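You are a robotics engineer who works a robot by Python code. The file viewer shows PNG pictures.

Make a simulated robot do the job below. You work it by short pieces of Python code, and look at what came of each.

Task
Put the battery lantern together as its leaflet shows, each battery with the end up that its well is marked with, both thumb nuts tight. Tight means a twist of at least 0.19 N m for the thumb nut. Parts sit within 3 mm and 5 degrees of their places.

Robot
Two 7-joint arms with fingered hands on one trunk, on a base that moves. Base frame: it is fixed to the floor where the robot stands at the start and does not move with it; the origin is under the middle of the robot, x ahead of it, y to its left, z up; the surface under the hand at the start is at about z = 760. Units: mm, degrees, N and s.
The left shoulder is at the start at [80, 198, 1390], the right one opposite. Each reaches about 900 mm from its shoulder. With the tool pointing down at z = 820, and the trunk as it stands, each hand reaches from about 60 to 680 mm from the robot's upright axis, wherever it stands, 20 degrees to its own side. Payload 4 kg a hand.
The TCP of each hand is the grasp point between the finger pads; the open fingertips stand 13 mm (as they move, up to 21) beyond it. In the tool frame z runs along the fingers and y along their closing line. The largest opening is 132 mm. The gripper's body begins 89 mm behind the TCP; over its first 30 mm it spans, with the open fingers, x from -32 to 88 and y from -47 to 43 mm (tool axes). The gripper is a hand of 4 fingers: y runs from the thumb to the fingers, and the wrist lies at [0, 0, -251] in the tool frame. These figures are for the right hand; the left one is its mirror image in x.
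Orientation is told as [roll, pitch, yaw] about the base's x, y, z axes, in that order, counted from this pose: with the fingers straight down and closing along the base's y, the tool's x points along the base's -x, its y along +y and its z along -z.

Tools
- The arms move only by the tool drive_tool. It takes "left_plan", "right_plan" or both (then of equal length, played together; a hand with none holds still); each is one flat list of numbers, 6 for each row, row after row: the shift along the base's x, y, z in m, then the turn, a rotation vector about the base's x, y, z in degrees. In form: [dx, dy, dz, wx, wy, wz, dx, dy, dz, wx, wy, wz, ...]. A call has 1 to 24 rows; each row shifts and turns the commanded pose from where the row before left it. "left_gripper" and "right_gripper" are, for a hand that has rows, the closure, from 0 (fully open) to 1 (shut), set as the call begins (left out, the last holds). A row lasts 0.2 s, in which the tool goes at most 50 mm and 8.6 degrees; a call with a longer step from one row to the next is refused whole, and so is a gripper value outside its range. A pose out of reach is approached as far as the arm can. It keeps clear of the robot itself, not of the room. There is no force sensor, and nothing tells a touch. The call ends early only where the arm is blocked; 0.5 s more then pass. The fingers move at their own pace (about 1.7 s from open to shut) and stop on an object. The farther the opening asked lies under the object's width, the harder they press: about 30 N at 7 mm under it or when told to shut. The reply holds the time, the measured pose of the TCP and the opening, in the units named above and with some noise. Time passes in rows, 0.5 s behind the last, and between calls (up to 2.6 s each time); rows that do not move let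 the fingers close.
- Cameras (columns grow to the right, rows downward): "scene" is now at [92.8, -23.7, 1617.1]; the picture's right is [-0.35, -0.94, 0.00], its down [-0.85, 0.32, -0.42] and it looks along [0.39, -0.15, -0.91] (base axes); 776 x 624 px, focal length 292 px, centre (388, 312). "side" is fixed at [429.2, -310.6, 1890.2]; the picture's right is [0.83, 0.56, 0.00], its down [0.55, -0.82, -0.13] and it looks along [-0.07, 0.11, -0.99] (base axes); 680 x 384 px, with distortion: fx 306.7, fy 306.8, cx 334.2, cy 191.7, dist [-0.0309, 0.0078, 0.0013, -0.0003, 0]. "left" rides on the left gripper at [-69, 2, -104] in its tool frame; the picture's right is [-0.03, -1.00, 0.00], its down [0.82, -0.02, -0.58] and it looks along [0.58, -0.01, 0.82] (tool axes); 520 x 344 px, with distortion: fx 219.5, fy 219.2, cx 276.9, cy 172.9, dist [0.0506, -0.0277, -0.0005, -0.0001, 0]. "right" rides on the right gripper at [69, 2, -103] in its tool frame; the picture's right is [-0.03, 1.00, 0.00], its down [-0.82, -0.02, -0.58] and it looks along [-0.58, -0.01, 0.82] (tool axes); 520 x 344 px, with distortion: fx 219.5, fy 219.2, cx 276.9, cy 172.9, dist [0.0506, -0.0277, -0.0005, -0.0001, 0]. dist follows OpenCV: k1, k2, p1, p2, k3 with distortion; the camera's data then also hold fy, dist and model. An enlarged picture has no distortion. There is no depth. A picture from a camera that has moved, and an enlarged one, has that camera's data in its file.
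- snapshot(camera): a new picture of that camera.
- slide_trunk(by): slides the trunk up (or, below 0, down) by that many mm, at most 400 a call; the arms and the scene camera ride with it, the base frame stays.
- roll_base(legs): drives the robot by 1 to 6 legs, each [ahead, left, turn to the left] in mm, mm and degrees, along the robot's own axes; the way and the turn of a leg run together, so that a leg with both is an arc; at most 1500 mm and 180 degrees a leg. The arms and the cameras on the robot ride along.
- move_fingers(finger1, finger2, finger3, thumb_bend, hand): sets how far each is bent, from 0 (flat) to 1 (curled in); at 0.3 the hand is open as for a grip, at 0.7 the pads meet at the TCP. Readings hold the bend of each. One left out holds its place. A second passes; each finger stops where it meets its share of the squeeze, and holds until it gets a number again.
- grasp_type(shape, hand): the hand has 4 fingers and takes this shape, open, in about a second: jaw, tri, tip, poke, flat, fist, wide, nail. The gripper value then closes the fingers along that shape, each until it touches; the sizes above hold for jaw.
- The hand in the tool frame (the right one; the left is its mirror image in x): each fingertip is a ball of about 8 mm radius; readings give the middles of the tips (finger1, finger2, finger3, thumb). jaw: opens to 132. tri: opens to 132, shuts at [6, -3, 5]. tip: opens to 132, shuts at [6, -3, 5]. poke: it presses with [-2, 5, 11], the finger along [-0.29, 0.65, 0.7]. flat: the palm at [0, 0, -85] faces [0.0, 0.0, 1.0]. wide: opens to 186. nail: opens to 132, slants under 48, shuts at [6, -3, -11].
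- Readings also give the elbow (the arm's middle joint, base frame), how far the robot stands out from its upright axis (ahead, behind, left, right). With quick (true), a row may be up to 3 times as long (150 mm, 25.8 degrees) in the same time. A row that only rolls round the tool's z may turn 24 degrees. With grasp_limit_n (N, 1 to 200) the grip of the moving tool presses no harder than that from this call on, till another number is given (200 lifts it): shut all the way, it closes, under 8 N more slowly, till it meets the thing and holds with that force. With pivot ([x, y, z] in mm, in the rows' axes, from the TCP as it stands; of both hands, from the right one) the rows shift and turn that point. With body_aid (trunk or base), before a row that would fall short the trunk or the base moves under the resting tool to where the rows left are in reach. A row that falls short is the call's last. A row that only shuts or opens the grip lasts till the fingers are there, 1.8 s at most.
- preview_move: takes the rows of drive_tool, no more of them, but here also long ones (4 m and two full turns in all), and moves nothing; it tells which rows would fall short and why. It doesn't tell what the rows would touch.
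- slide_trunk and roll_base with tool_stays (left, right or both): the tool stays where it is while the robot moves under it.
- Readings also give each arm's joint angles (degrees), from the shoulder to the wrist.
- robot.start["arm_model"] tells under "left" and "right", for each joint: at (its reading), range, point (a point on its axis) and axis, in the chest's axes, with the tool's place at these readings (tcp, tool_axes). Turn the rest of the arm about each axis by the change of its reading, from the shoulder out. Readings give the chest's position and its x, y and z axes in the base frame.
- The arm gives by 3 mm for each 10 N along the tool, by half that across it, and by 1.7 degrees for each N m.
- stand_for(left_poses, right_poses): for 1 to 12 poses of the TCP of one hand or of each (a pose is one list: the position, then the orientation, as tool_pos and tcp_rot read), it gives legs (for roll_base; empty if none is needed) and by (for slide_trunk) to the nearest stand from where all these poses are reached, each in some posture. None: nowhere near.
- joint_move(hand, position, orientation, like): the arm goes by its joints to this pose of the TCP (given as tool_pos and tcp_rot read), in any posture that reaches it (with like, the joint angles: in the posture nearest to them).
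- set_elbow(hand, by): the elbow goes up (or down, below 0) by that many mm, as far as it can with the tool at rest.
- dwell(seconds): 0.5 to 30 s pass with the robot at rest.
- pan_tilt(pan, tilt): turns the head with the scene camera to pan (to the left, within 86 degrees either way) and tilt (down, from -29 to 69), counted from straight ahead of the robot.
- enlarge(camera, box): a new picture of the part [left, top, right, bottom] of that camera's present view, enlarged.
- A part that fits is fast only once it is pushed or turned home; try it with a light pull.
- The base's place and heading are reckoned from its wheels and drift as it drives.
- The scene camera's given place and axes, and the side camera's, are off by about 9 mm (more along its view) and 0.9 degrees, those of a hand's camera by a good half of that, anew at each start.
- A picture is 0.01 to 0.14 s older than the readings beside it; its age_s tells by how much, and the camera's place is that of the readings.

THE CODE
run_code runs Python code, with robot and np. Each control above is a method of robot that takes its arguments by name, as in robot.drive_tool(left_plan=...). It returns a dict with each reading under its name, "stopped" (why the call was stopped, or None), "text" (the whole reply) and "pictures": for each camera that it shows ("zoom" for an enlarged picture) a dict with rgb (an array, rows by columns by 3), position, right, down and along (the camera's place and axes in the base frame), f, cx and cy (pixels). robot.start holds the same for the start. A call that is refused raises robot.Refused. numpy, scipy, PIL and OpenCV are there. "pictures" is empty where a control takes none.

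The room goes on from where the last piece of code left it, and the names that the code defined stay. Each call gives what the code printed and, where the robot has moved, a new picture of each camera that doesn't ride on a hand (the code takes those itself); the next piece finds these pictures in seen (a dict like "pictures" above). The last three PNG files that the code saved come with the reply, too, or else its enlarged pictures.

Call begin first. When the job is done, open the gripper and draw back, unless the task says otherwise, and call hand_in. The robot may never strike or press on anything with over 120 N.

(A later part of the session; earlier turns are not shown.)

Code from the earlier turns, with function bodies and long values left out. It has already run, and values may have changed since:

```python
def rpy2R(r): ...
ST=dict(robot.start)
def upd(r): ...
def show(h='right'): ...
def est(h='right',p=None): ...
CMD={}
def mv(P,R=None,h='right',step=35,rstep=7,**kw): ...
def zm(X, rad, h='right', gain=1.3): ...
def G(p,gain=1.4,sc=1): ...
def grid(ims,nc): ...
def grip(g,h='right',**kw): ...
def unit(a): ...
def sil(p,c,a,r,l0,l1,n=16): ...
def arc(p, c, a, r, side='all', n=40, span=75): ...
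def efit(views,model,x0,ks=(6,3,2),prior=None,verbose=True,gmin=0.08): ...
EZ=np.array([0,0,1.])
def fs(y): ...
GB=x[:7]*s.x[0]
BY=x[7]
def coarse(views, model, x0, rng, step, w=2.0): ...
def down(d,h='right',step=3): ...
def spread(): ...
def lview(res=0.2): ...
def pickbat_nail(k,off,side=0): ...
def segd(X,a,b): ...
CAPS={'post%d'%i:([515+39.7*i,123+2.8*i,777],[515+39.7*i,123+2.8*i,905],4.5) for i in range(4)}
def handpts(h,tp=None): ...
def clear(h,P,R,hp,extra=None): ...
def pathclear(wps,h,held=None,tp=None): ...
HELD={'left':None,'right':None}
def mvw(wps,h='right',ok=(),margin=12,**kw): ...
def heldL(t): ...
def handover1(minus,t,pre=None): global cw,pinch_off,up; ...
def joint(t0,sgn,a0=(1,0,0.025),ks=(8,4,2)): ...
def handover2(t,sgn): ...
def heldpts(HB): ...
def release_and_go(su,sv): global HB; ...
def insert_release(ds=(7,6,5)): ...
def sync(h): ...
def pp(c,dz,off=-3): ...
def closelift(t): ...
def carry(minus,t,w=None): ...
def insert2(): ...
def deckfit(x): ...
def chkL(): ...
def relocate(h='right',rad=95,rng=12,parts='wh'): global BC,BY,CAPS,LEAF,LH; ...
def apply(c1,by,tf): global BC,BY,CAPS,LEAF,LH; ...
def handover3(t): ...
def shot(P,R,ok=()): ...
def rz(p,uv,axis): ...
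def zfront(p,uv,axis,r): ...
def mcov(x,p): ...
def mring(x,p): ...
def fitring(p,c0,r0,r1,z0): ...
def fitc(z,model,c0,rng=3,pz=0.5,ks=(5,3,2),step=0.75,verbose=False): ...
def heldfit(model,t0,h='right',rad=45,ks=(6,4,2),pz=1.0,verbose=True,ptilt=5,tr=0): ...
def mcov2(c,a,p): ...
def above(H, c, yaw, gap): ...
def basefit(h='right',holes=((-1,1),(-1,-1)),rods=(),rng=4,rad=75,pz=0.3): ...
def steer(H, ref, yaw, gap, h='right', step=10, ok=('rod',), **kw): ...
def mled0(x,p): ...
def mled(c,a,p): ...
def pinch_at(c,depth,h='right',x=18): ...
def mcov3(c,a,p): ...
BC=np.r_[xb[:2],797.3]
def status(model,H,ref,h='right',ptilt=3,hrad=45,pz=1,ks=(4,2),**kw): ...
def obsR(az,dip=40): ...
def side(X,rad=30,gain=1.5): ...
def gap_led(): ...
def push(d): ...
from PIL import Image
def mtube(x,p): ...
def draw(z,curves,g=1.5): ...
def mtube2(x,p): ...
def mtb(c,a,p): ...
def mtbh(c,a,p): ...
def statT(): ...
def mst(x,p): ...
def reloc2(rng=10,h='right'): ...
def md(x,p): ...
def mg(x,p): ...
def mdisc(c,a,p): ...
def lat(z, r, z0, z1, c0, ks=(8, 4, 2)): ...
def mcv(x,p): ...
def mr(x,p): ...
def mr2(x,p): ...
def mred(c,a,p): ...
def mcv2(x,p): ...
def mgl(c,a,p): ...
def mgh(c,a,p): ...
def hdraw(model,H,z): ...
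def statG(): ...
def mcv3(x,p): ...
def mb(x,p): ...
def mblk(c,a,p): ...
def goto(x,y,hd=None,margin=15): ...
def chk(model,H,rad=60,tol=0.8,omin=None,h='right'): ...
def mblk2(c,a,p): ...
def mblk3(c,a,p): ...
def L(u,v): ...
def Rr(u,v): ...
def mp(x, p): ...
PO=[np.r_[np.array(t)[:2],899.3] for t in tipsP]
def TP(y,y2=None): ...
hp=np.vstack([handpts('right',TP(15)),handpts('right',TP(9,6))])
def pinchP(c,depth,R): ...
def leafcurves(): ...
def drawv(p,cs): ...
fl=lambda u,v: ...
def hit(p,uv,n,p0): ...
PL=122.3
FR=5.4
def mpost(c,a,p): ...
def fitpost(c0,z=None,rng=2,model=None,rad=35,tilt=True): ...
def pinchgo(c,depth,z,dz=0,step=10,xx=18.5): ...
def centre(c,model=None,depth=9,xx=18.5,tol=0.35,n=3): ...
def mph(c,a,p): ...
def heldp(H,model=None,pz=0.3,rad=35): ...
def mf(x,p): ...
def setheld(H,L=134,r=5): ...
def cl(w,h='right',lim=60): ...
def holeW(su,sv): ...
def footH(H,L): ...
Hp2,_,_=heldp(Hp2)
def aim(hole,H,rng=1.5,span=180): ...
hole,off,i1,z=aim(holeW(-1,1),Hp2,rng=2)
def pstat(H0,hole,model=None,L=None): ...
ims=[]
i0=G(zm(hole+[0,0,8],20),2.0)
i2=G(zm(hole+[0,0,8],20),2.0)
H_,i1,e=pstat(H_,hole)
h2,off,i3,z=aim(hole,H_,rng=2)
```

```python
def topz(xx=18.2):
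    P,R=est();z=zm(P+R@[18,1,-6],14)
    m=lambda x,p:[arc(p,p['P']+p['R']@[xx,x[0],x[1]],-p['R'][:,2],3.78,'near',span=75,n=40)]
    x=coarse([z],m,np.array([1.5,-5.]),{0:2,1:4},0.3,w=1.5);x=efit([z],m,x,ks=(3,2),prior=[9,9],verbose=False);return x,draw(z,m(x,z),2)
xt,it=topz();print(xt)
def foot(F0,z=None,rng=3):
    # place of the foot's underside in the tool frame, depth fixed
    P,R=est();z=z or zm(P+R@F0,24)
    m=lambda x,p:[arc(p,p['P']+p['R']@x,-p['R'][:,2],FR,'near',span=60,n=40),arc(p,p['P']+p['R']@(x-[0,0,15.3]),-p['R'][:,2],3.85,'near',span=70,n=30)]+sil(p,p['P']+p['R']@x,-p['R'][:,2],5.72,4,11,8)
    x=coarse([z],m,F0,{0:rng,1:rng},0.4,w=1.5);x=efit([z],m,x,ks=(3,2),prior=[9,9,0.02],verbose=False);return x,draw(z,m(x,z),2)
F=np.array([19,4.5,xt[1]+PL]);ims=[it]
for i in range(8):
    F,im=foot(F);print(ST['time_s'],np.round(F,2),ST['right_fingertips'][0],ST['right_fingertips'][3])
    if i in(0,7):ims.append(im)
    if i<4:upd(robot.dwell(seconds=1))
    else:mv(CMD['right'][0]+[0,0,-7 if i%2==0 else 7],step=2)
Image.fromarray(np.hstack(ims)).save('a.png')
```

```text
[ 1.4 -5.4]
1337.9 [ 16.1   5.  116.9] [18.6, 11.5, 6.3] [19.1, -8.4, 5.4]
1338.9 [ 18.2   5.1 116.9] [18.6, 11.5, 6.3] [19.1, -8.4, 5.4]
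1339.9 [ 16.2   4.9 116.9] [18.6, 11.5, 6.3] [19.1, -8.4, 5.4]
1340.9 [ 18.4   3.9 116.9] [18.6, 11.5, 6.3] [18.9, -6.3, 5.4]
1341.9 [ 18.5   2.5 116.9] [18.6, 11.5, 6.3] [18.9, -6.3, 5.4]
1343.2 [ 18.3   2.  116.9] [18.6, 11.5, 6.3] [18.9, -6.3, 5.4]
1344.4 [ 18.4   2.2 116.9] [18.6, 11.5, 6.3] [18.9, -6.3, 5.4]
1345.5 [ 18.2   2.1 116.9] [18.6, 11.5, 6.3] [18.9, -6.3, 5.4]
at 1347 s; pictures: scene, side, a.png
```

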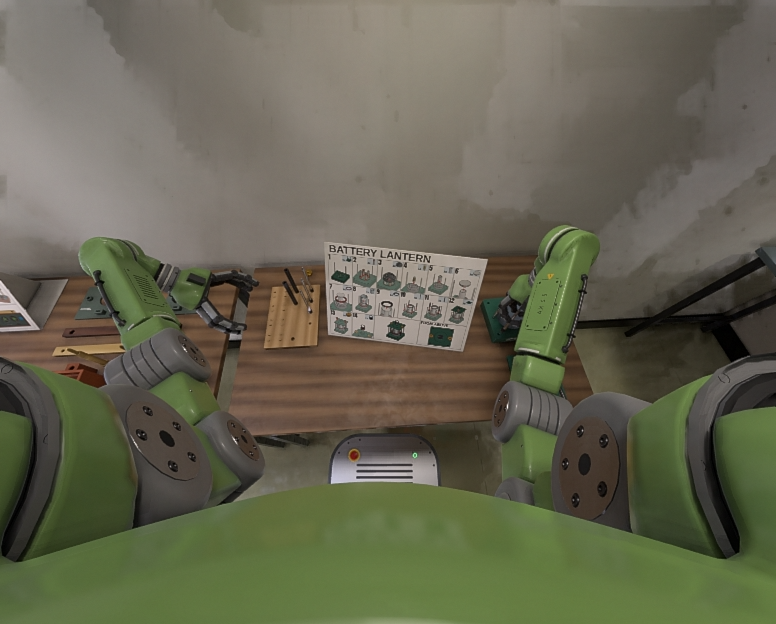

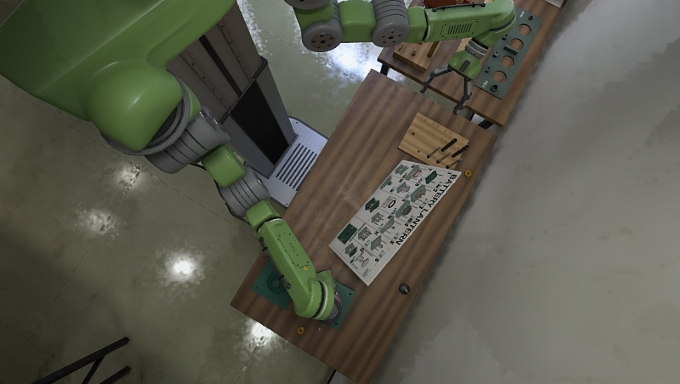

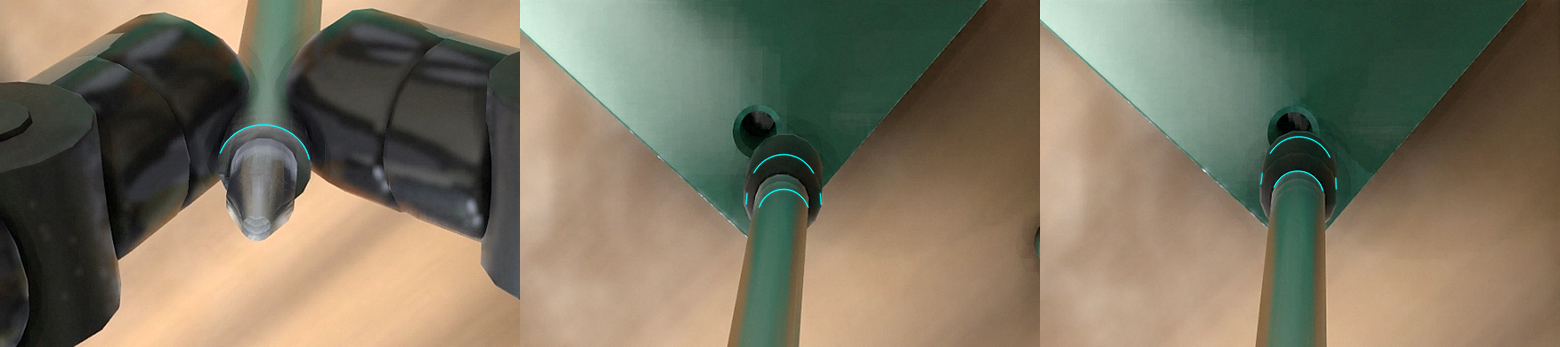

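```python
FJ=17.3
def footm(x,p):
    c=p['P']+p['R']@x;a=-p['R'][:,2]
    return [arc(p,c,a,FR,'near',span=60,n=40),arc(p,c+a*FJ,a,3.85,'near',span=70,n=30)]+sil(p,c,a,5.72,4,11,8)
def foot(F0,z=None,rng=3):
    P,R=est();z=z or zm(P+R@F0,24)
    x=coarse([z],footm,F0,{0:min(rng,1.6),1:rng},0.4,w=1.5);x=efit([z],footm,x,ks=(3,2),prior=[9,9,0.02],verbose=False);return x,z
def holefit(hole,z,gap,rng):
    sp=180 if gap>45 else 85
    mh=lambda x,p:[arc(p,x,EZ,GB[4],'near',span=sp,n=50),arc(p,x-[0,0,1.2],EZ,3.1,'near',span=min(sp,85),n=40)]
    xh=coarse([z],mh,hole,{0:rng,1:rng},0.3 if rng<3 else 0.5,w=1.2);xh=efit([z],mh,xh,ks=(2,1.5),prior=[9,9,0.02],verbose=False);return xh,mh(xh,z)
def aim2(hole,F,rng=1.5):
    P,R=est();z=zm((P+R@F+hole)/2,24);F,_=foot(F,z);f=z['P']+z['R']@F
    xh,cs=holefit(hole,z,f[2]-hole[2],rng);print('foot in tool',np.round(F,2),'foot-hole',np.round(f-xh,2),'hole moved',np.round(xh-hole,1))
    return xh,F,f-xh,draw(z,cs+footm(F,z),1.8)
F=np.array([19.2,2.1,116.9]);ims=[]
hole,F,off,im=aim2(hole,F,2);ims.append(im)
mv(CMD['right'][0]-[off[0],off[1],off[2]-28],step=5);upd(robot.dwell(seconds=0.5))
hole,F,off,im=aim2(hole,F,1.2);ims.append(im)
assert np.hypot(*off[:2])<1.5
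mv(CMD['right'][0]-[off[0],off[1],0]*np.array(1.)-[0,0,off[2]-15],step=7)
F2,z=foot(F);print(F2-F,z['P']+z['R']@F2-hole);ims.append(draw(z,footm(F2,z),1.8))
if np.hypot(*(F2-F)[:2])<0.7:
    mv(CMD['right'][0]-[0,0,6.5],step=3.5)
    F2,z=foot(F);print(F2-F,z['P']+z['R']@F2-hole,topz()[0],CMD['right'][0]-z['P']);ims.append(draw(z,footm(F2,z),1.8))
Image.fromarray(np.hstack(ims) if len(ims)<4 else grid(ims,2)).save('a.png')
```

```text
foot in tool [ 19.4   2.5 116.9] foot-hole [-0.3 -1.5 30.1] hole moved [-0.7 -0.2  0. ]
foot in tool [ 19.    2.3 116.9] foot-hole [-0.4  0.8 26.9] hole moved [-1.1  0.2  0. ]
[-0.2  0.7 -0. ] [ 0.8 -0.9 15.2]
at 1349 s; pictures: scene, side, a.png
```

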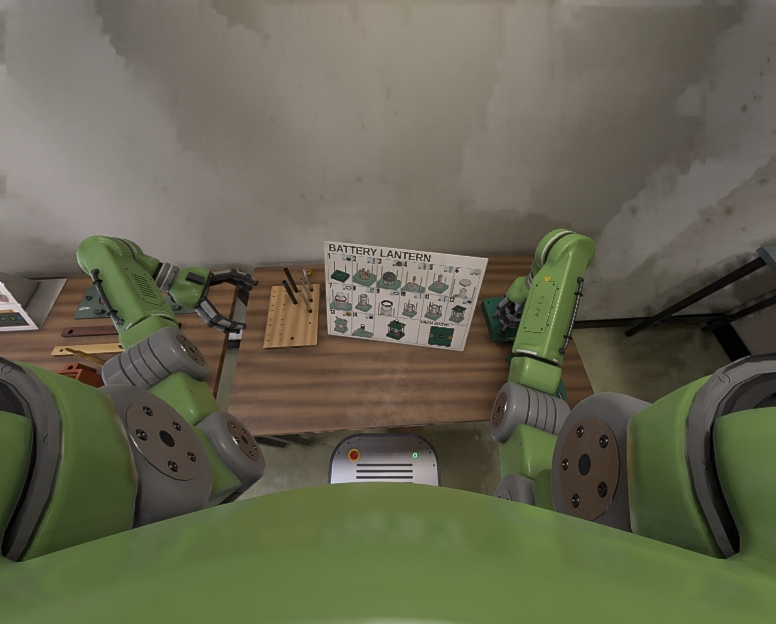

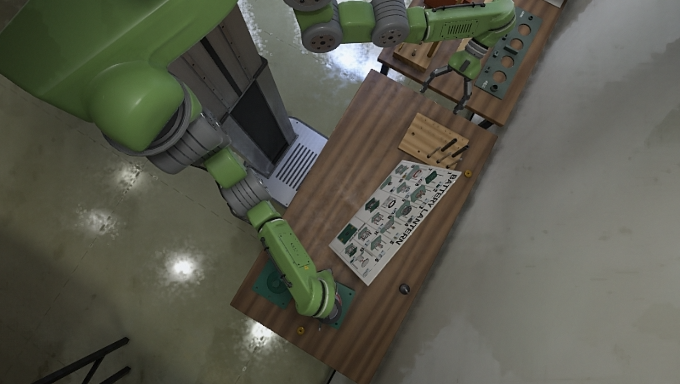

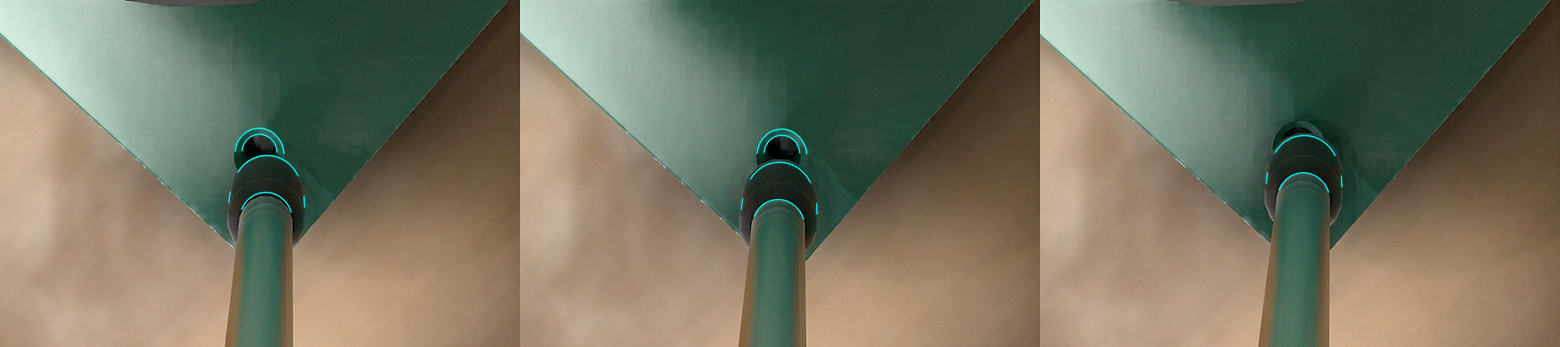

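```python
mv(CMD['right'][0]+[0,0,12],step=4)
grip(1.0,grasp_limit_n=14);ims=[]
for i in range(7):
    upd(robot.dwell(seconds=0.7));F,z=foot(F,rng=5);print(ST['time_s'],np.round(F,2),ST['right_fingertips'][0],ST['right_fingertips'][3])
xt,it=topz();print(xt)
Image.fromarray(np.hstack([it,draw(z,footm(F,z),1.8)])).save('a.png')
```

```text
1350.8 [ 17.9   0.9 116.9] [18.6, 11.5, 6.3] [18.0, -6.6, 5.7]
1351.5 [ 18.    1.  116.9] [18.6, 11.5, 6.3] [18.0, -6.6, 5.7]
1352.2 [ 18.    1.  116.9] [18.6, 11.5, 6.3] [18.0, -6.6, 5.7]
1352.9 [ 18.    1.  116.9] [18.6, 11.5, 6.3] [18.0, -6.6, 5.7]
1353.6 [ 18.    1.  116.9] [18.6, 11.5, 6.3] [18.0, -6.6, 5.7]
1354.3 [ 18.1   1.  116.9] [18.6, 11.5, 6.3] [18.0, -6.6, 5.7]
1355.0 [ 18.4   1.  116.9] [18.6, 11.5, 6.3] [18.0, -6.6, 5.7]
[ 2.2 -7.3]
at 1355 s; pictures: scene, side, a.png
```

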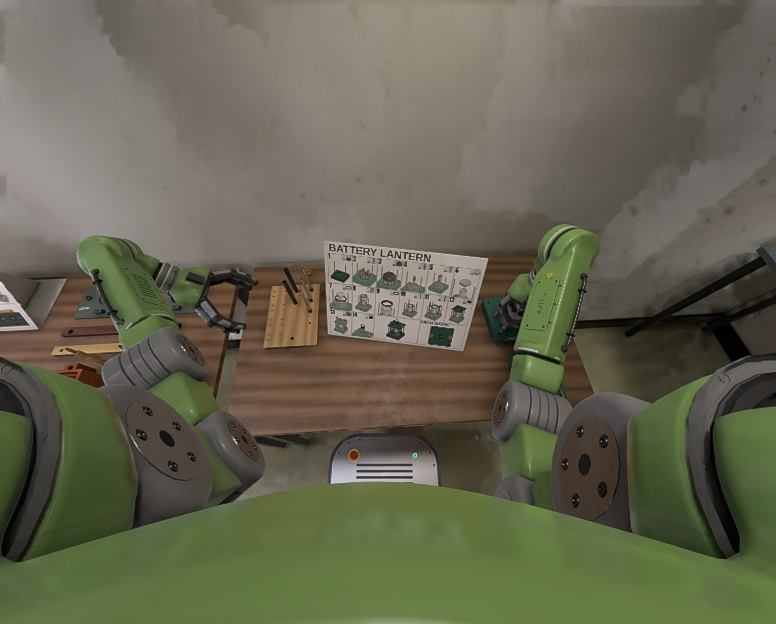

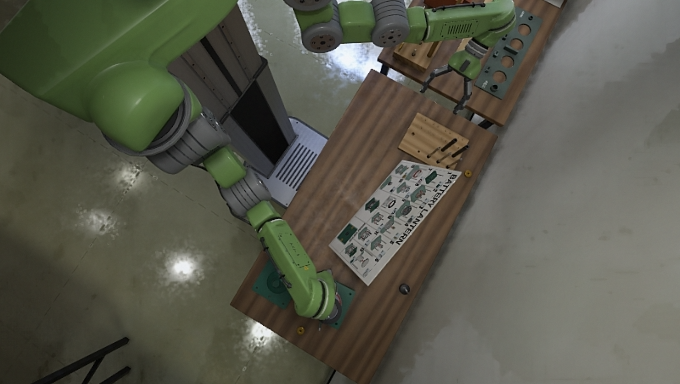

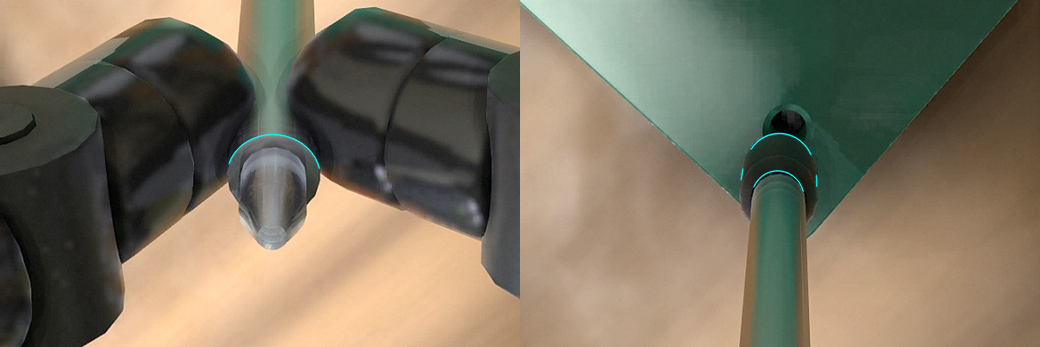

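```python
def insert(hole,F,n=3):
    ims=[]
    for i in range(n):
        hole,F,off,im=aim2(hole,F,1.5)
        if np.hypot(*off[:2])<0.6 and off[2]<30:break
        mv(CMD['right'][0]-[off[0],off[1],off[2]-26],step=5);upd(robot.dwell(seconds=0.5));off=np.array([0,0,26.])
    ims.append(im)
    mv(CMD['right'][0]-[off[0],off[1],off[2]-15],step=6)
    F2,z=foot(F);print('at 15',F2-F,z['P']+z['R']@F2-hole);ims.append(draw(z,footm(F2,z),1.8))
    if np.hypot(*(F2-F)[:2])<0.8:
        t0=topz()[0];mv(CMD['right'][0]-[0,0,7],step=3.5)
        F2,z=foot(F);print('at 8',F2-F,z['P']+z['R']@F2-hole,'top',topz()[0]-t0,CMD['right'][0]-z['P']);ims.append(draw(z,footm(F2,z),1.8))
    return hole,F,ims
hole,F,ims=insert(hole,F)
Image.fromarray(np.hstack(ims)).save('a.png')
```

```text
foot in tool [ 18.    1.  116.9] foot-hole [ 0.4  1.2 27.4] hole moved [ 1.4 -0.1  0. ]
foot in tool [ 18.2   1.1 116.9] foot-hole [-0.5 -0.3 25.2] hole moved [-0.2 -0.3  0. ]
foot in tool [ 17.9   1.  116.9] foot-hole [ 0.4  0.2 27. ] hole moved [-0.  -0.1  0. ]
at 15 [ 0.   0.1 -0. ] [-0.9  1.  15.4]
at 8 [ 0.3  0.1 -0. ] [-0.9 -0.3  8.3] top [ 0.  -0.1] [-0.3  0.3 -0.2]
at 1359 s; pictures: scene, side, a.png
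```

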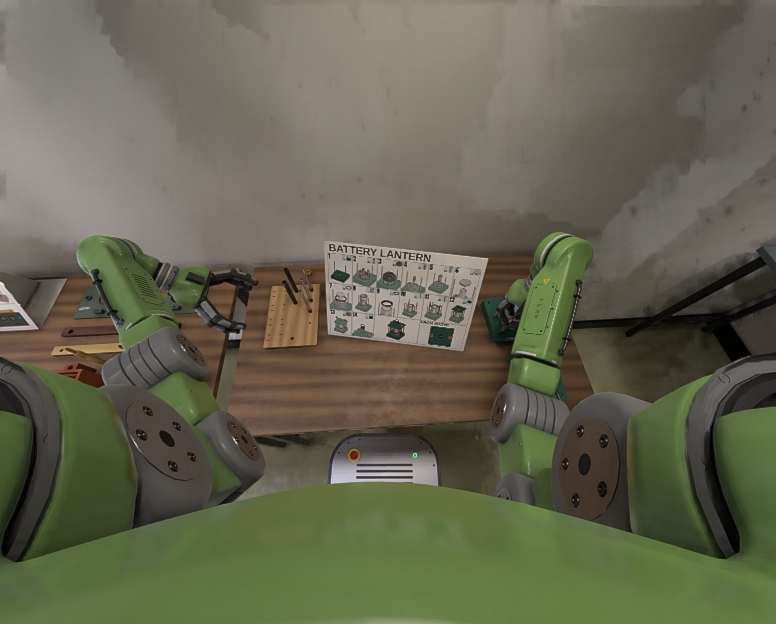

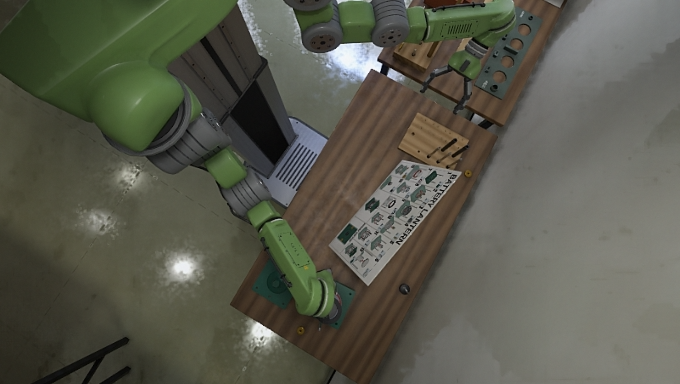

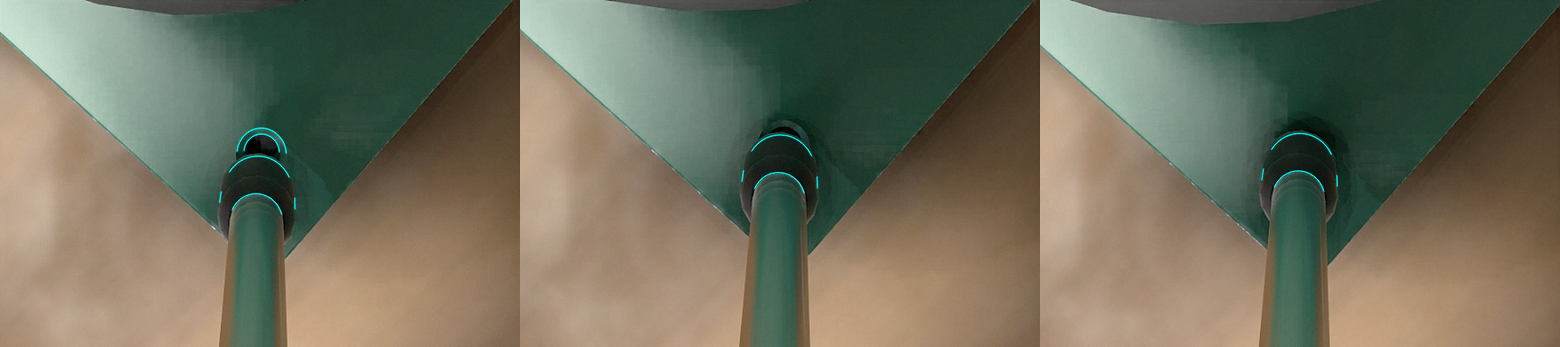

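```python
def seat(hole,F,steps=(4,3,2,1.5)):
    t0=topz()[0];ims=[]
    for d in steps:
        mv(CMD['right'][0]-[0,0,d],step=2);upd(robot.dwell(seconds=0.5))
        F2,z=foot(F,rng=2);t1=topz()[0];e=z['P']+z['R']@F2-hole
        print('foot-hole',np.round(e,1),'foot in hand',np.round(F2-F,1),'top',np.round(t1-t0,1),'cmd-meas',np.round(CMD['right'][0]-z['P'],1));ims.append(draw(z,footm(F2,z),1.8))
        if abs((t1-t0)[1])>1.5:break
    return ims
ims=seat(hole,F)
z3=robot.enlarge(camera='scene',box=[476,290,536,350])['pictures']['zoom']
Image.fromarray(np.hstack(ims[-2:])).save('a.png');Image.fromarray(z3['rgb']).save('b.png')
```

```text
foot-hole [-0.1 -0.9  4.1] foot in hand [ 0.8  0.1 -0. ] top [-0.2  0.5] cmd-meas [-0.7  0.5 -0. ]
foot-hole [-0.2 -0.5  1.7] foot in hand [ 0.1 -0.1 -0. ] top [ 0.  -0.7] cmd-meas [-0.9  0.5 -0.5]
foot-hole [-0.3 -0.1  0.9] foot in hand [-1.1  0.1 -0. ] top [ 0.1 -1.4] cmd-meas [-1.7  0.5 -1.8]
foot-hole [-0.   0.1  0.2] foot in hand [-1.1  0.2 -0. ] top [ 0.1 -1.5] cmd-meas [-1.7  0.3 -2.5]
at 1364 s; pictures: scene, side, a.png, b.png
```

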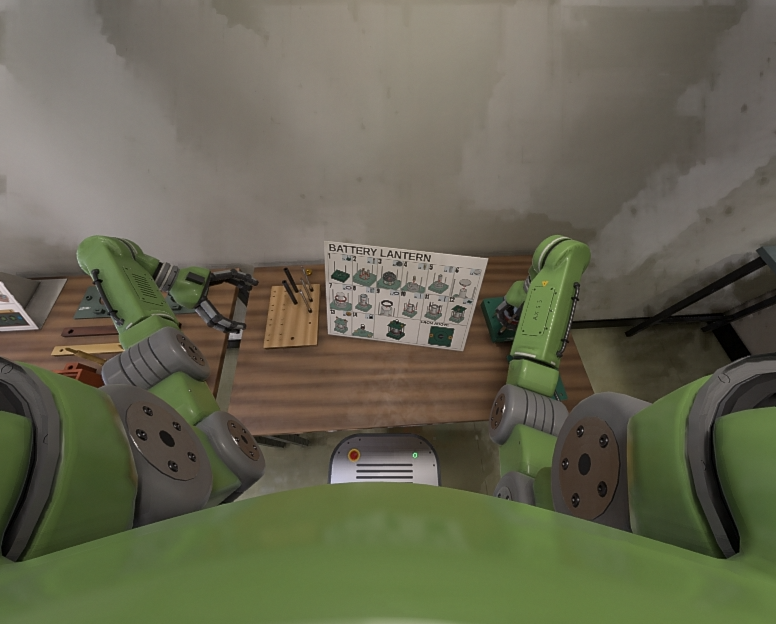

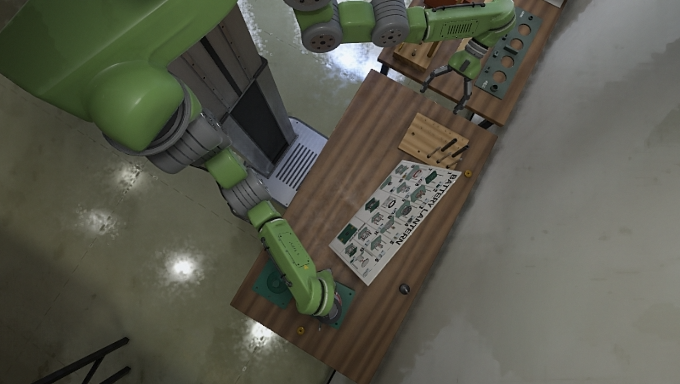

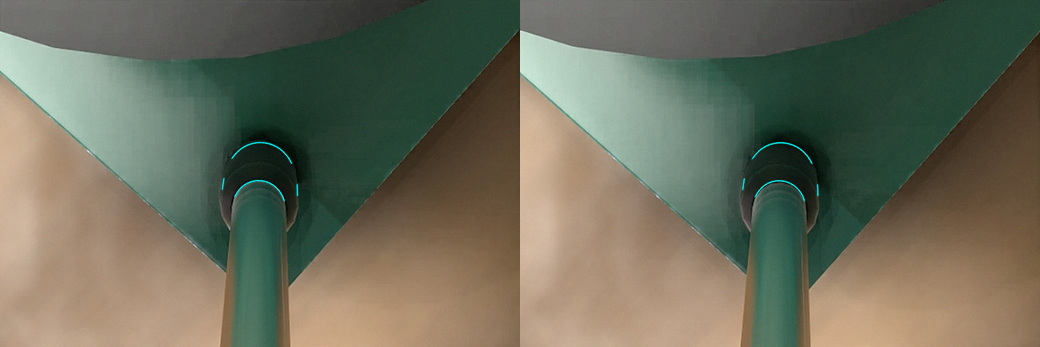

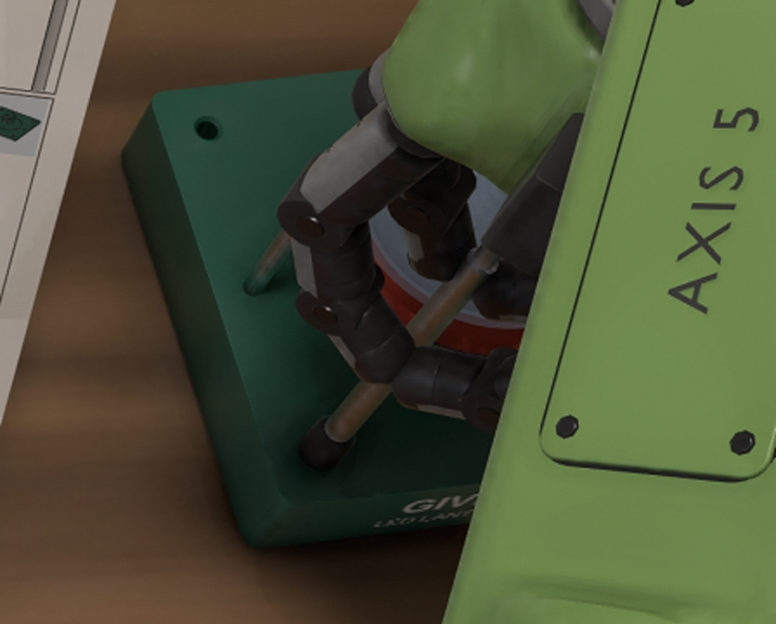

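```python
def release_post(hole,name):
    mv(CMD['right'][0]+[0,0,2]);grip(0.86);upd(robot.dwell(seconds=0.7));HELD['right']=None
    mv(CMD['right'][0]+[0,0,8],step=4);x,z,i1=fitpost(hole+[0,0,PL],rng=3);print('post top rel hole',x[:3]-hole,'lean(mm over 120)',x[3:])
    mv(CMD['right'][0]+[0,0,45],step=10);CAPS[name]=(hole.copy(),hole+[0,0,129],3.8);return i1
i1=release_post(hole,'lp_nl')
mvw([((445,-370,975),[0,0,150])],step=20)
z3=robot.enlarge(camera='side',box=[295,265,365,335])['pictures']['zoom']
Image.fromarray(i1).save('a.png');Image.fromarray(z3['rgb']).save('b.png')
```

```text
post top rel hole [ -0.5   0.4 122.3] lean(mm over 120) [0. 0.]
at 1370 s; pictures: scene, side, a.png, b.png
```

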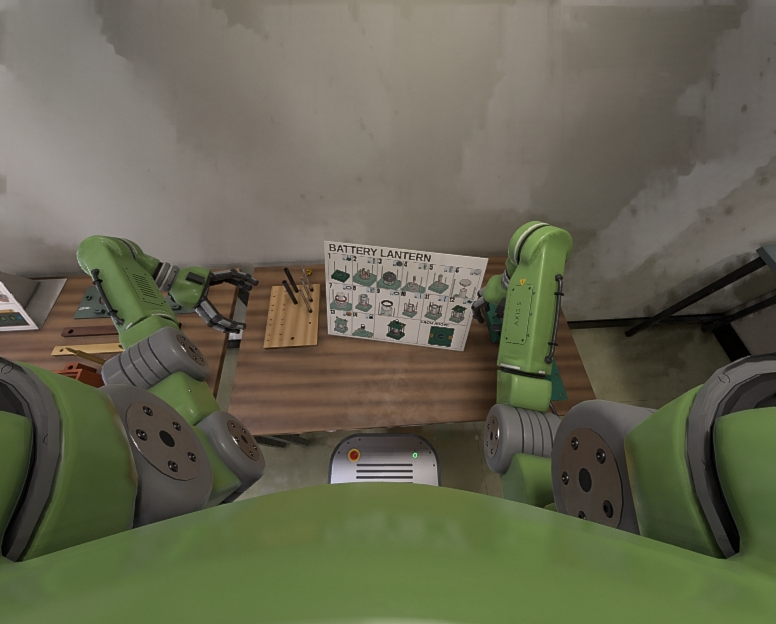

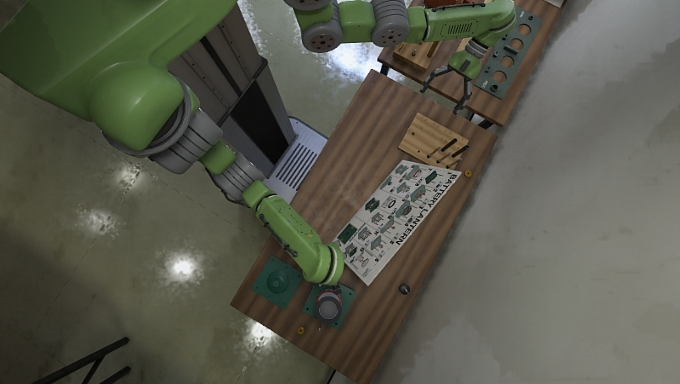

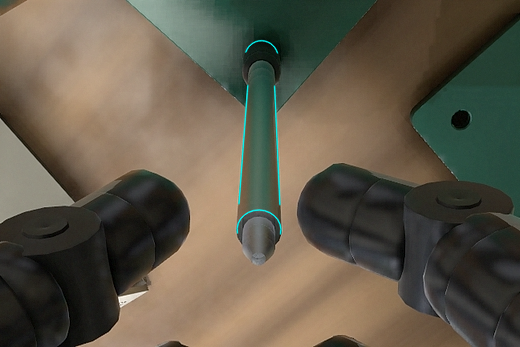

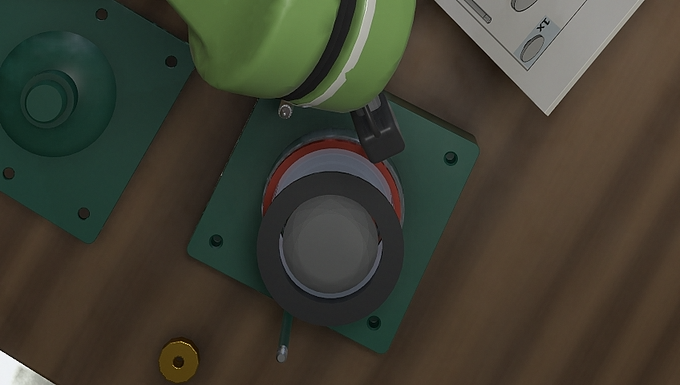

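```python
CAPS.pop('lan',None)
if 'clear0' not in globals(): clear0=clear
LANZ=121.
def clear(h,P,R,hp,extra=None):
    d=clear0(h,P,R,hp);X=P+hp[:,:3]@R.T-BC
    dr=np.hypot(X[:,0],X[:,1])-42;dz=X[:,2]-LANZ
    d['lan']=(np.where((dr>0)&(dz>0),np.hypot(dr,dz),np.maximum(dr,dz))-hp[:,3]).min();return d
for su,sv in((1,1),(1,-1),(-1,-1)):
    print(su,sv)
    for y in range(-170,100,15):
        R=rpy2R([0,0,y]);d=clear('right',pinchP(holeW(su,sv)+[0,0,PL],9,R),R,hp)
        if min(d.values())>3:print('  ',y,{k:round(v) for k,v in d.items() if v<30})
def toA():
    w=[((450,-330,975),None),((440,-200,975),None),((385,-30,985),None)];cl(w);mvw(w,step=25)
    goto(130,-20)
toA()
R=rpy2R([0,0,170]);P=pinchP(PO[1],9,R)
w=[((500,115,975),R),(P+[0,0,45],R)];cl(w);mvw(w,step=20);upd(robot.dwell(seconds=0.5));show('right')
x,z,im=fitpost(PO[1],rng=7);print(x,x[:3]-PO[1])
Image.fromarray(np.hstack([im,side(PO[1],60)])).save('a.png')
```

```text
1 1
   -5 {'leaflet': 16, 'lan': 6}
   10 {'leaflet': 14, 'lan': 12}
   25 {'leaflet': 4, 'lan': 18}
   40 {'leaflet': 4, 'lan': 24}
   55 {'leaflet': 7, 'rod+1': 24, 'lan': 27}
   70 {'leaflet': 12, 'rod+1': 16, 'lan': 23}
1 -1
   -95 {'rod-1': 11, 'lan': 6}
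   -80 {'rod-1': 7, 'lan': 12}
   -65 {'rod-1': 10, 'lan': 18}
   -50 {'rod-1': 17, 'lan': 24}
   -35 {'rod-1': 26, 'lan': 27}
   -20 {'lan': 23}
   -5 {'lan': 17}
   10 {'lan': 10}
   25 {'lan': 5}
-1 -1
   -170 {'lan': 12}
   -155 {'lan': 18}
   -140 {'lan': 24}
   -125 {'rod-1': 24, 'lan': 27}
   -110 {'rod-1': 16, 'lan': 23}
   -95 {'rod-1': 9, 'lan': 17}
   -80 {'rod-1': 8, 'lan': 10}
   -65 {'rod-1': 12, 'lan': 5}
every row is in reach {'leaflet': 57}
left {}
right {'leaflet': 62}
base [  18.  -117.8    1.6] -> [126.7, -22.6, 1.6] None
every row is in reach {'leaflet': 31, 'post1': 21, 'post2': 39, 'sl0': 45}
right pos [534.8 133.7 941.5] rot [  0.    0.  169.8] open 19.0 q [-46.1   5.4  48.3  51.6 130.8 133.1 -81.4] t 1378.9
[551.4 129.2 899.3  -0.3   0.1] [-0.4 -0.6  0. ]
at 1379 s; pictures: scene, side, a.png
```

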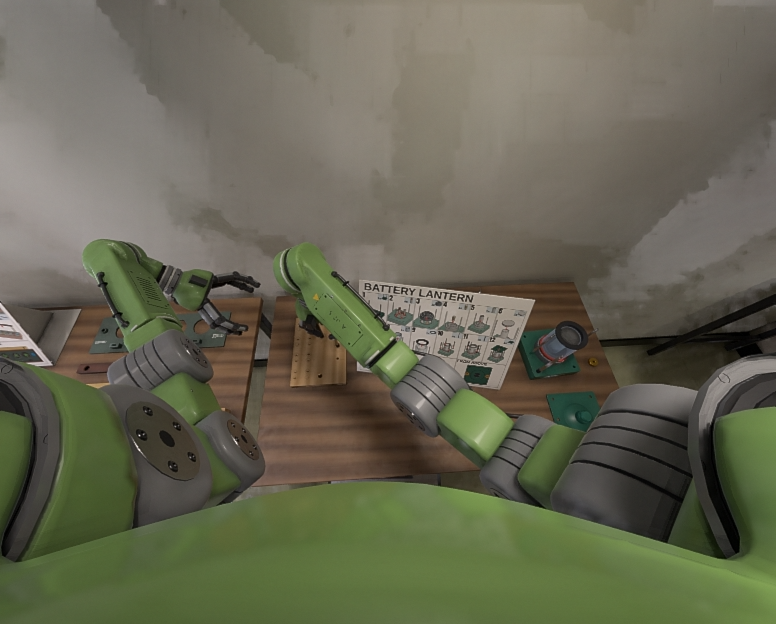

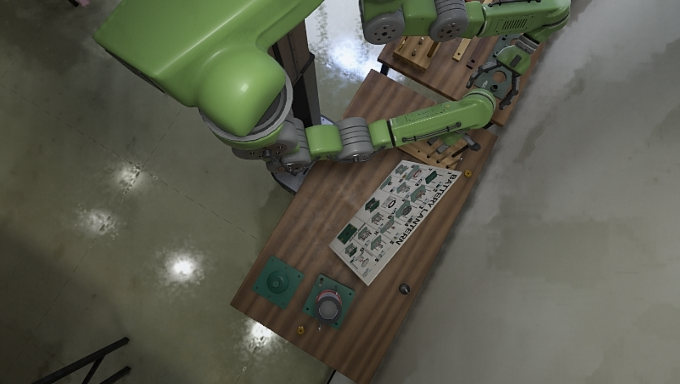

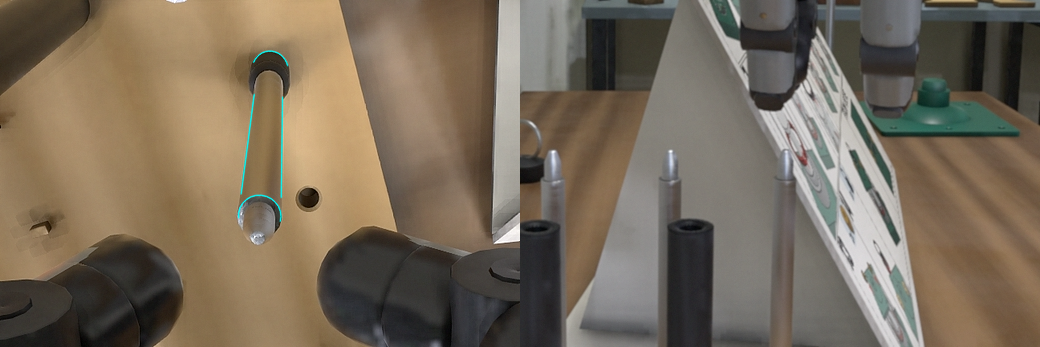

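```python
def anchor(name,c):
    d=np.r_[c[:2]-CAPS[name][0][:2],0];apply(BC+d,BY,lambda X:np.array(X,float)+d);print('anchor',d)
def pickpost(name,x,z):
    anchor(name,x[:3]);CAPS.pop(name)
    if ST['right_opening']>17:grip(0.88);upd(robot.dwell(seconds=0.3))
    R=z['R'];print({k:round(v) for k,v in clear('right',pinchP(x[:3],9,R),R,handpts('right')).items() if v<30})
    pinchgo(x[:3],9,z,dz=22,xx=18.3);x,z,i1=fitpost(x[:3],rng=1.5)
    pinchgo(x[:3],9,z,step=6,xx=18.3);t=centre(x[:3],xx=18.3)
    grip(1.0,grasp_limit_n=7);upd(robot.dwell(seconds=0.5));grip(1.0,grasp_limit_n=14);upd(robot.dwell(seconds=0.5));print(ST['right_fingertips'])
    F=t+[0,0,PL];F,z=foot(F);print('foot',F)
    mv(CMD['right'][0]+[0,0,22],step=3);upd(robot.dwell(seconds=1));F,z=foot(F,rng=5);xt,it=topz();print('foot',F,'top',xt,'z at pick',t[2])
    H=np.array([18.2,xt[0],t[2],np.degrees((18.2-F[0])/PL),np.degrees((xt[0]-F[1])/PL)]);setheld(H)
    return F,H,np.hstack([it,draw(z,footm(F,z),1.8),side(x[:3]-[0,0,45],90)])
F,Hp,im=pickpost('post1',x,z)
Image.fromarray(im).save('a.png')
```

```text
anchor [-4.4  0.9  0. ]
Traceback (most recent call last):
  File "code210", line 14, in <module>
    F,Hp,im=pickpost('post1',x,z)
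            ~~~~~~~~^^^^^^^^^^^^^
  File "code210", line 5, in pickpost
    if ST['right_opening']>17:grip(0.88);upd(robot.dwell(seconds=0.3))
                                             ~~~~~~~~~~~^^^^^^^^^^^^^
Refused: 0.3 is not a number from 0.5 to 30
at 1380 s; pictures: scene, side
```

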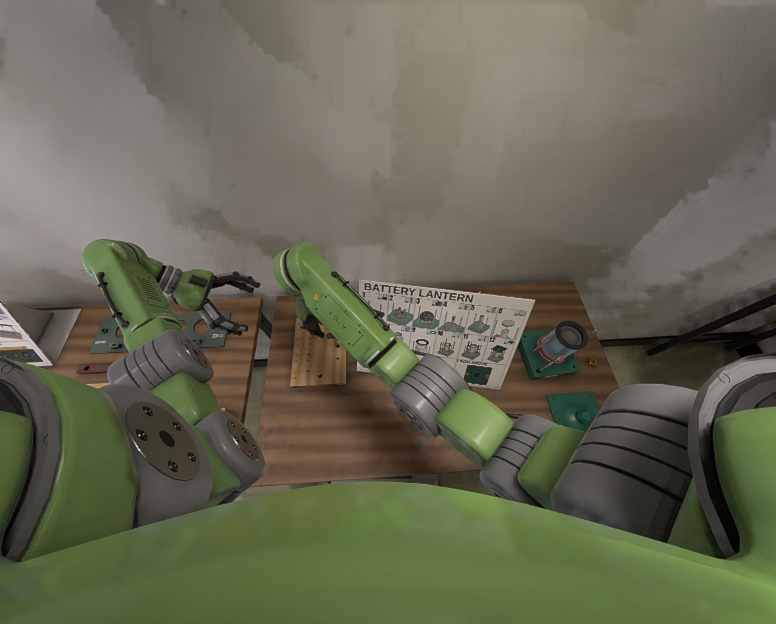

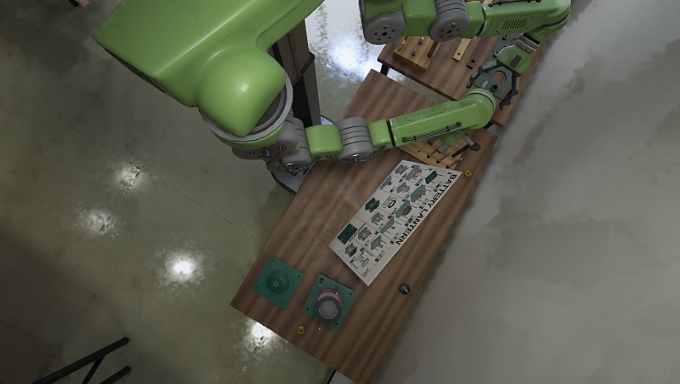

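```python
def pickpost(name,x,z):
    if name in CAPS:anchor(name,x[:3]);CAPS.pop(name)
    if ST['right_opening']>18:grip(0.88);upd(robot.dwell(seconds=0.5))
    R=z['R'];print({k:round(v) for k,v in clear('right',pinchP(x[:3],9,R),R,handpts('right')).items() if v<30})
    pinchgo(x[:3],9,z,dz=22,xx=18.3);x,z,i1=fitpost(x[:3],rng=1.5)
    pinchgo(x[:3],9,z,step=6,xx=18.3);t=centre(x[:3],xx=18.3)
    grip(1.0,grasp_limit_n=7);upd(robot.dwell(seconds=0.5));grip(1.0,grasp_limit_n=14);upd(robot.dwell(seconds=0.5));print(ST['right_fingertips'])
    F=t+[0,0,PL];F,z=foot(F);print('foot',F)
    mv(CMD['right'][0]+[0,0,22],step=3);upd(robot.dwell(seconds=1));F,z=foot(F,rng=5);xt,it=topz();print('foot',F,'top',xt,'z at pick',t[2])
    H=np.array([18.2,xt[0],t[2],np.degrees((18.2-F[0])/PL),np.degrees((xt[0]-F[1])/PL)]);setheld(H)
    return F,H,np.hstack([it,draw(z,footm(F,z),1.8),side(x[:3]-[0,0,45],90)])
F,Hp,im=pickpost('post1',x,z);print(Hp)
Image.fromarray(im).save('a.png')
```

```text
{'leaflet': 17, 'post2': 25, 'sl0': 19}
  in tool [19.1  0.5 -3.7] lean [-0.2  0.1]
  in tool [16.8 -0.5 -3.7] lean [-1.3  0.5]
  in tool [19.2  0.5 -3.7] lean [-0.1 -0. ]
[[17.7, 8.8, 4.3], [-17.8, 5.7, 4.4], [-18.3, -6.1, 4.1], [18.1, -9.0, 5.2]]
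foot [ 18.9  -0.1 118.6]
foot [ 19.2  -0.7 118.6] top [-0.6 -2. ] z at pick -3.6808602512523048
[18.2 -0.6 -3.7 -0.4  0.1]
at 1392 s; pictures: scene, side, a.png
```

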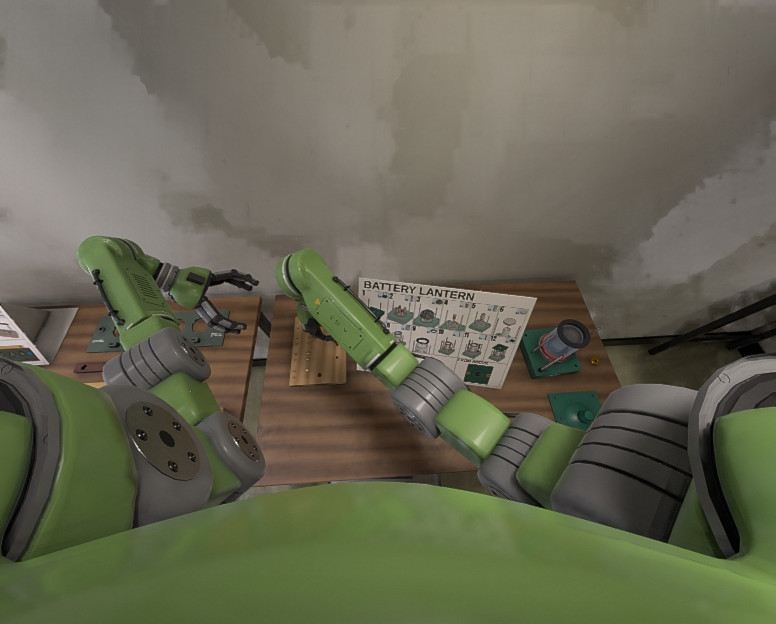

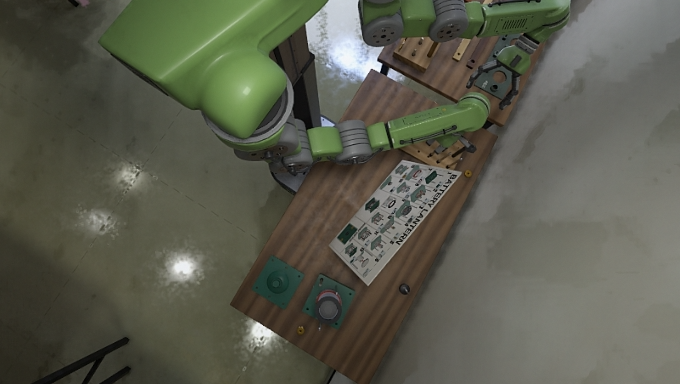

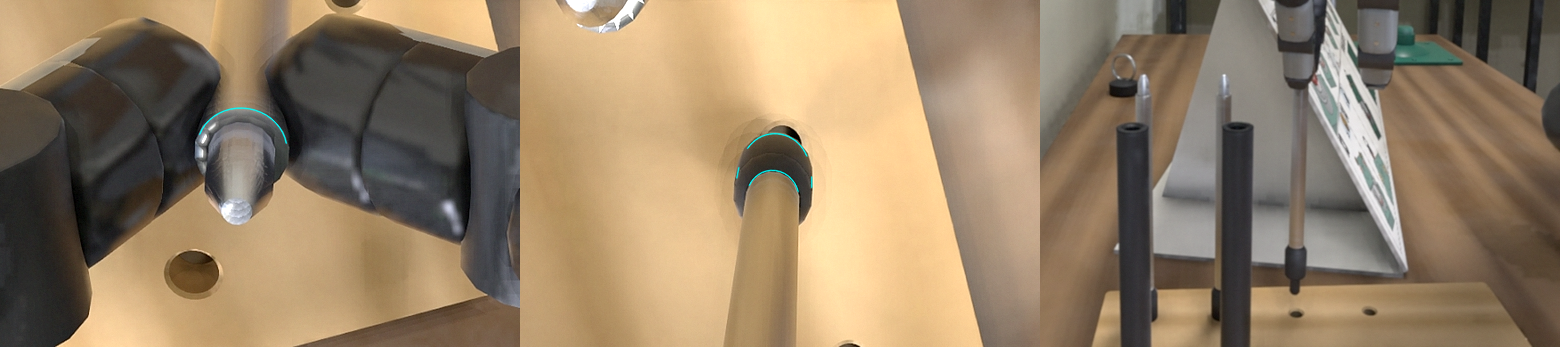

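```python
def toB(yaw):
    p=CMD['right'][0];w=[((p[0]-3,p[1],975),None),((495,120,975),None),((470,60,985),[0,0,yaw])];cl(w);mvw(w,step=18,margin=8)
    goto(20,-120);assert ST['right_fingertips'][0][1]-ST['right_fingertips'][3][1]>14.5
def overhole(su,sv,yaw,H,via,gap=50):
    P_,R_=above(footH(H,PL),holeW(su,sv),yaw,gap)
    w=via+[(P_+[0,0,max(0,972-P_[2])],R_),(P_,R_)];cl(w);mvw(w,step=20,margin=8);upd(robot.dwell(seconds=0.7));show('right')
toB(100)
via=[((430,-200,975),[0,0,50]),((440,-390,972),[0,0,10]),((430,-500,972),[0,0,-20]),((450,-610,972),[0,0,-35]),((570,-615,972),None)]
overhole(1,-1,-35,Hp,via)
hole,F,off,im=aim2(holeW(1,-1),F,7)
Image.fromarray(np.hstack([im,topz()[1]])).save('a.png')
```

```text
every row is in reach {'leaflet': 18, 'table': 34, 'post2': 29, 'sl0': 41}
left {}
right {'leaflet': 44}
base [126.7 -22.6   1.6] -> [20.8, -119.2, 1.4] None
every row is in reach {'leaflet': 36, 'lp_nl': 36, 'rod-1': 26, 'lan': 30}
right pos [ 617.5 -557.6  965.4] rot [  0.1  -0.3 -35.1] open 3.2 q [ 27.   39.4   9.3  55.6 132.7 130.7  52. ] t 1409.7
foot in tool [ 19.4  -2.4 118.6] foot-hole [-6.7 -1.5 49.6] hole moved [5.3 0.  0. ]
at 1410 s; pictures: scene, side, a.png
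```

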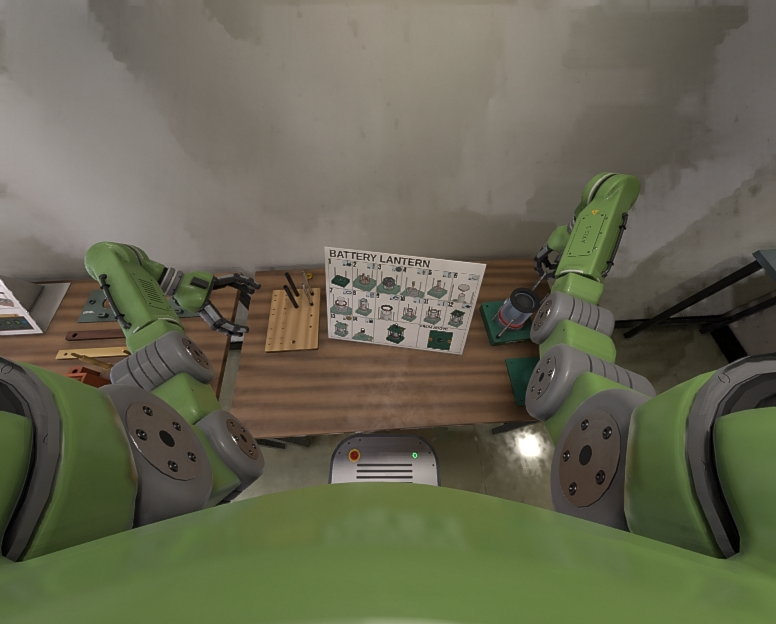

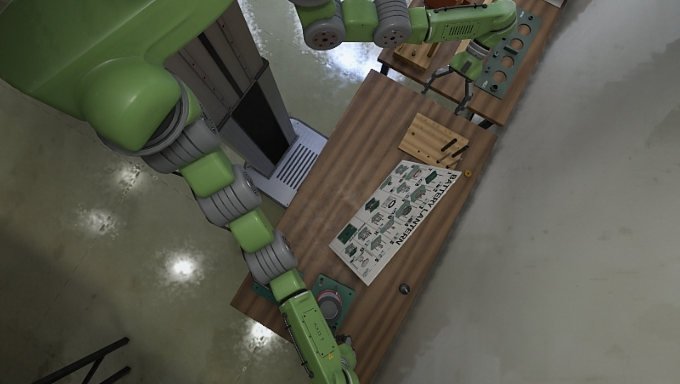

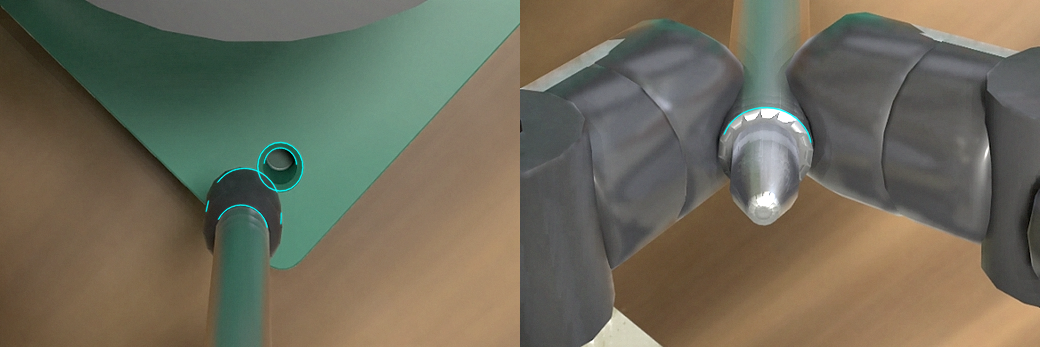

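```python
def placepost(su,sv,yaw,hole,F,H,name):
    dB=hole-holeW(su,sv);apply(BC+dB,BY,lambda X:np.array(X,float)+dB)
    xt,_=topz();xtop=18.2+(xt[1]-H[2])*0.49
    H=np.array([xtop,xt[0],H[2],np.degrees((xtop-F[0])/PL),np.degrees((xt[0]-F[1])/PL)]);print('H',H)
    P,R=est();P_,R_=above(footH(H,PL),hole,yaw,30)
    mvw([(CMD['right'][0]+P_-P,R_@R.T@CMD['right'][1])],step=6,margin=4);upd(robot.dwell(seconds=0.7))
    hole,F,ims=insert(hole,F)
    return hole,F,H,ims
hole,F,Hp,ims=placepost(1,-1,-35,hole,F,Hp,'lp_fr')
Image.fromarray(np.hstack(ims)).save('a.png')
```

```text
H [19.  -0.2 -3.7 -0.2  1.1]
foot in tool [ 19.5  -2.5 118.6] foot-hole [-0.1 -0.2 30.6] hole moved [0.3 0.5 0. ]
foot in tool [ 19.2  -2.5 118.6] foot-hole [ 0.6  0.3 25.4] hole moved [0.7 0.9 0. ]
foot in tool [ 19.3  -2.4 118.6] foot-hole [ 0.1  0.1 24.9] hole moved [-1.1 -0.6  0. ]
at 15 [ 0.5 -0.  -0. ] [ 0.1 -0.3 16.6]
at 8 [-0. -0. -0.] [-0.1 -1.   9.2] top [-0.   0.1] [ 0.  -0.1  0.2]
at 1417 s; pictures: scene, side, a.png
```

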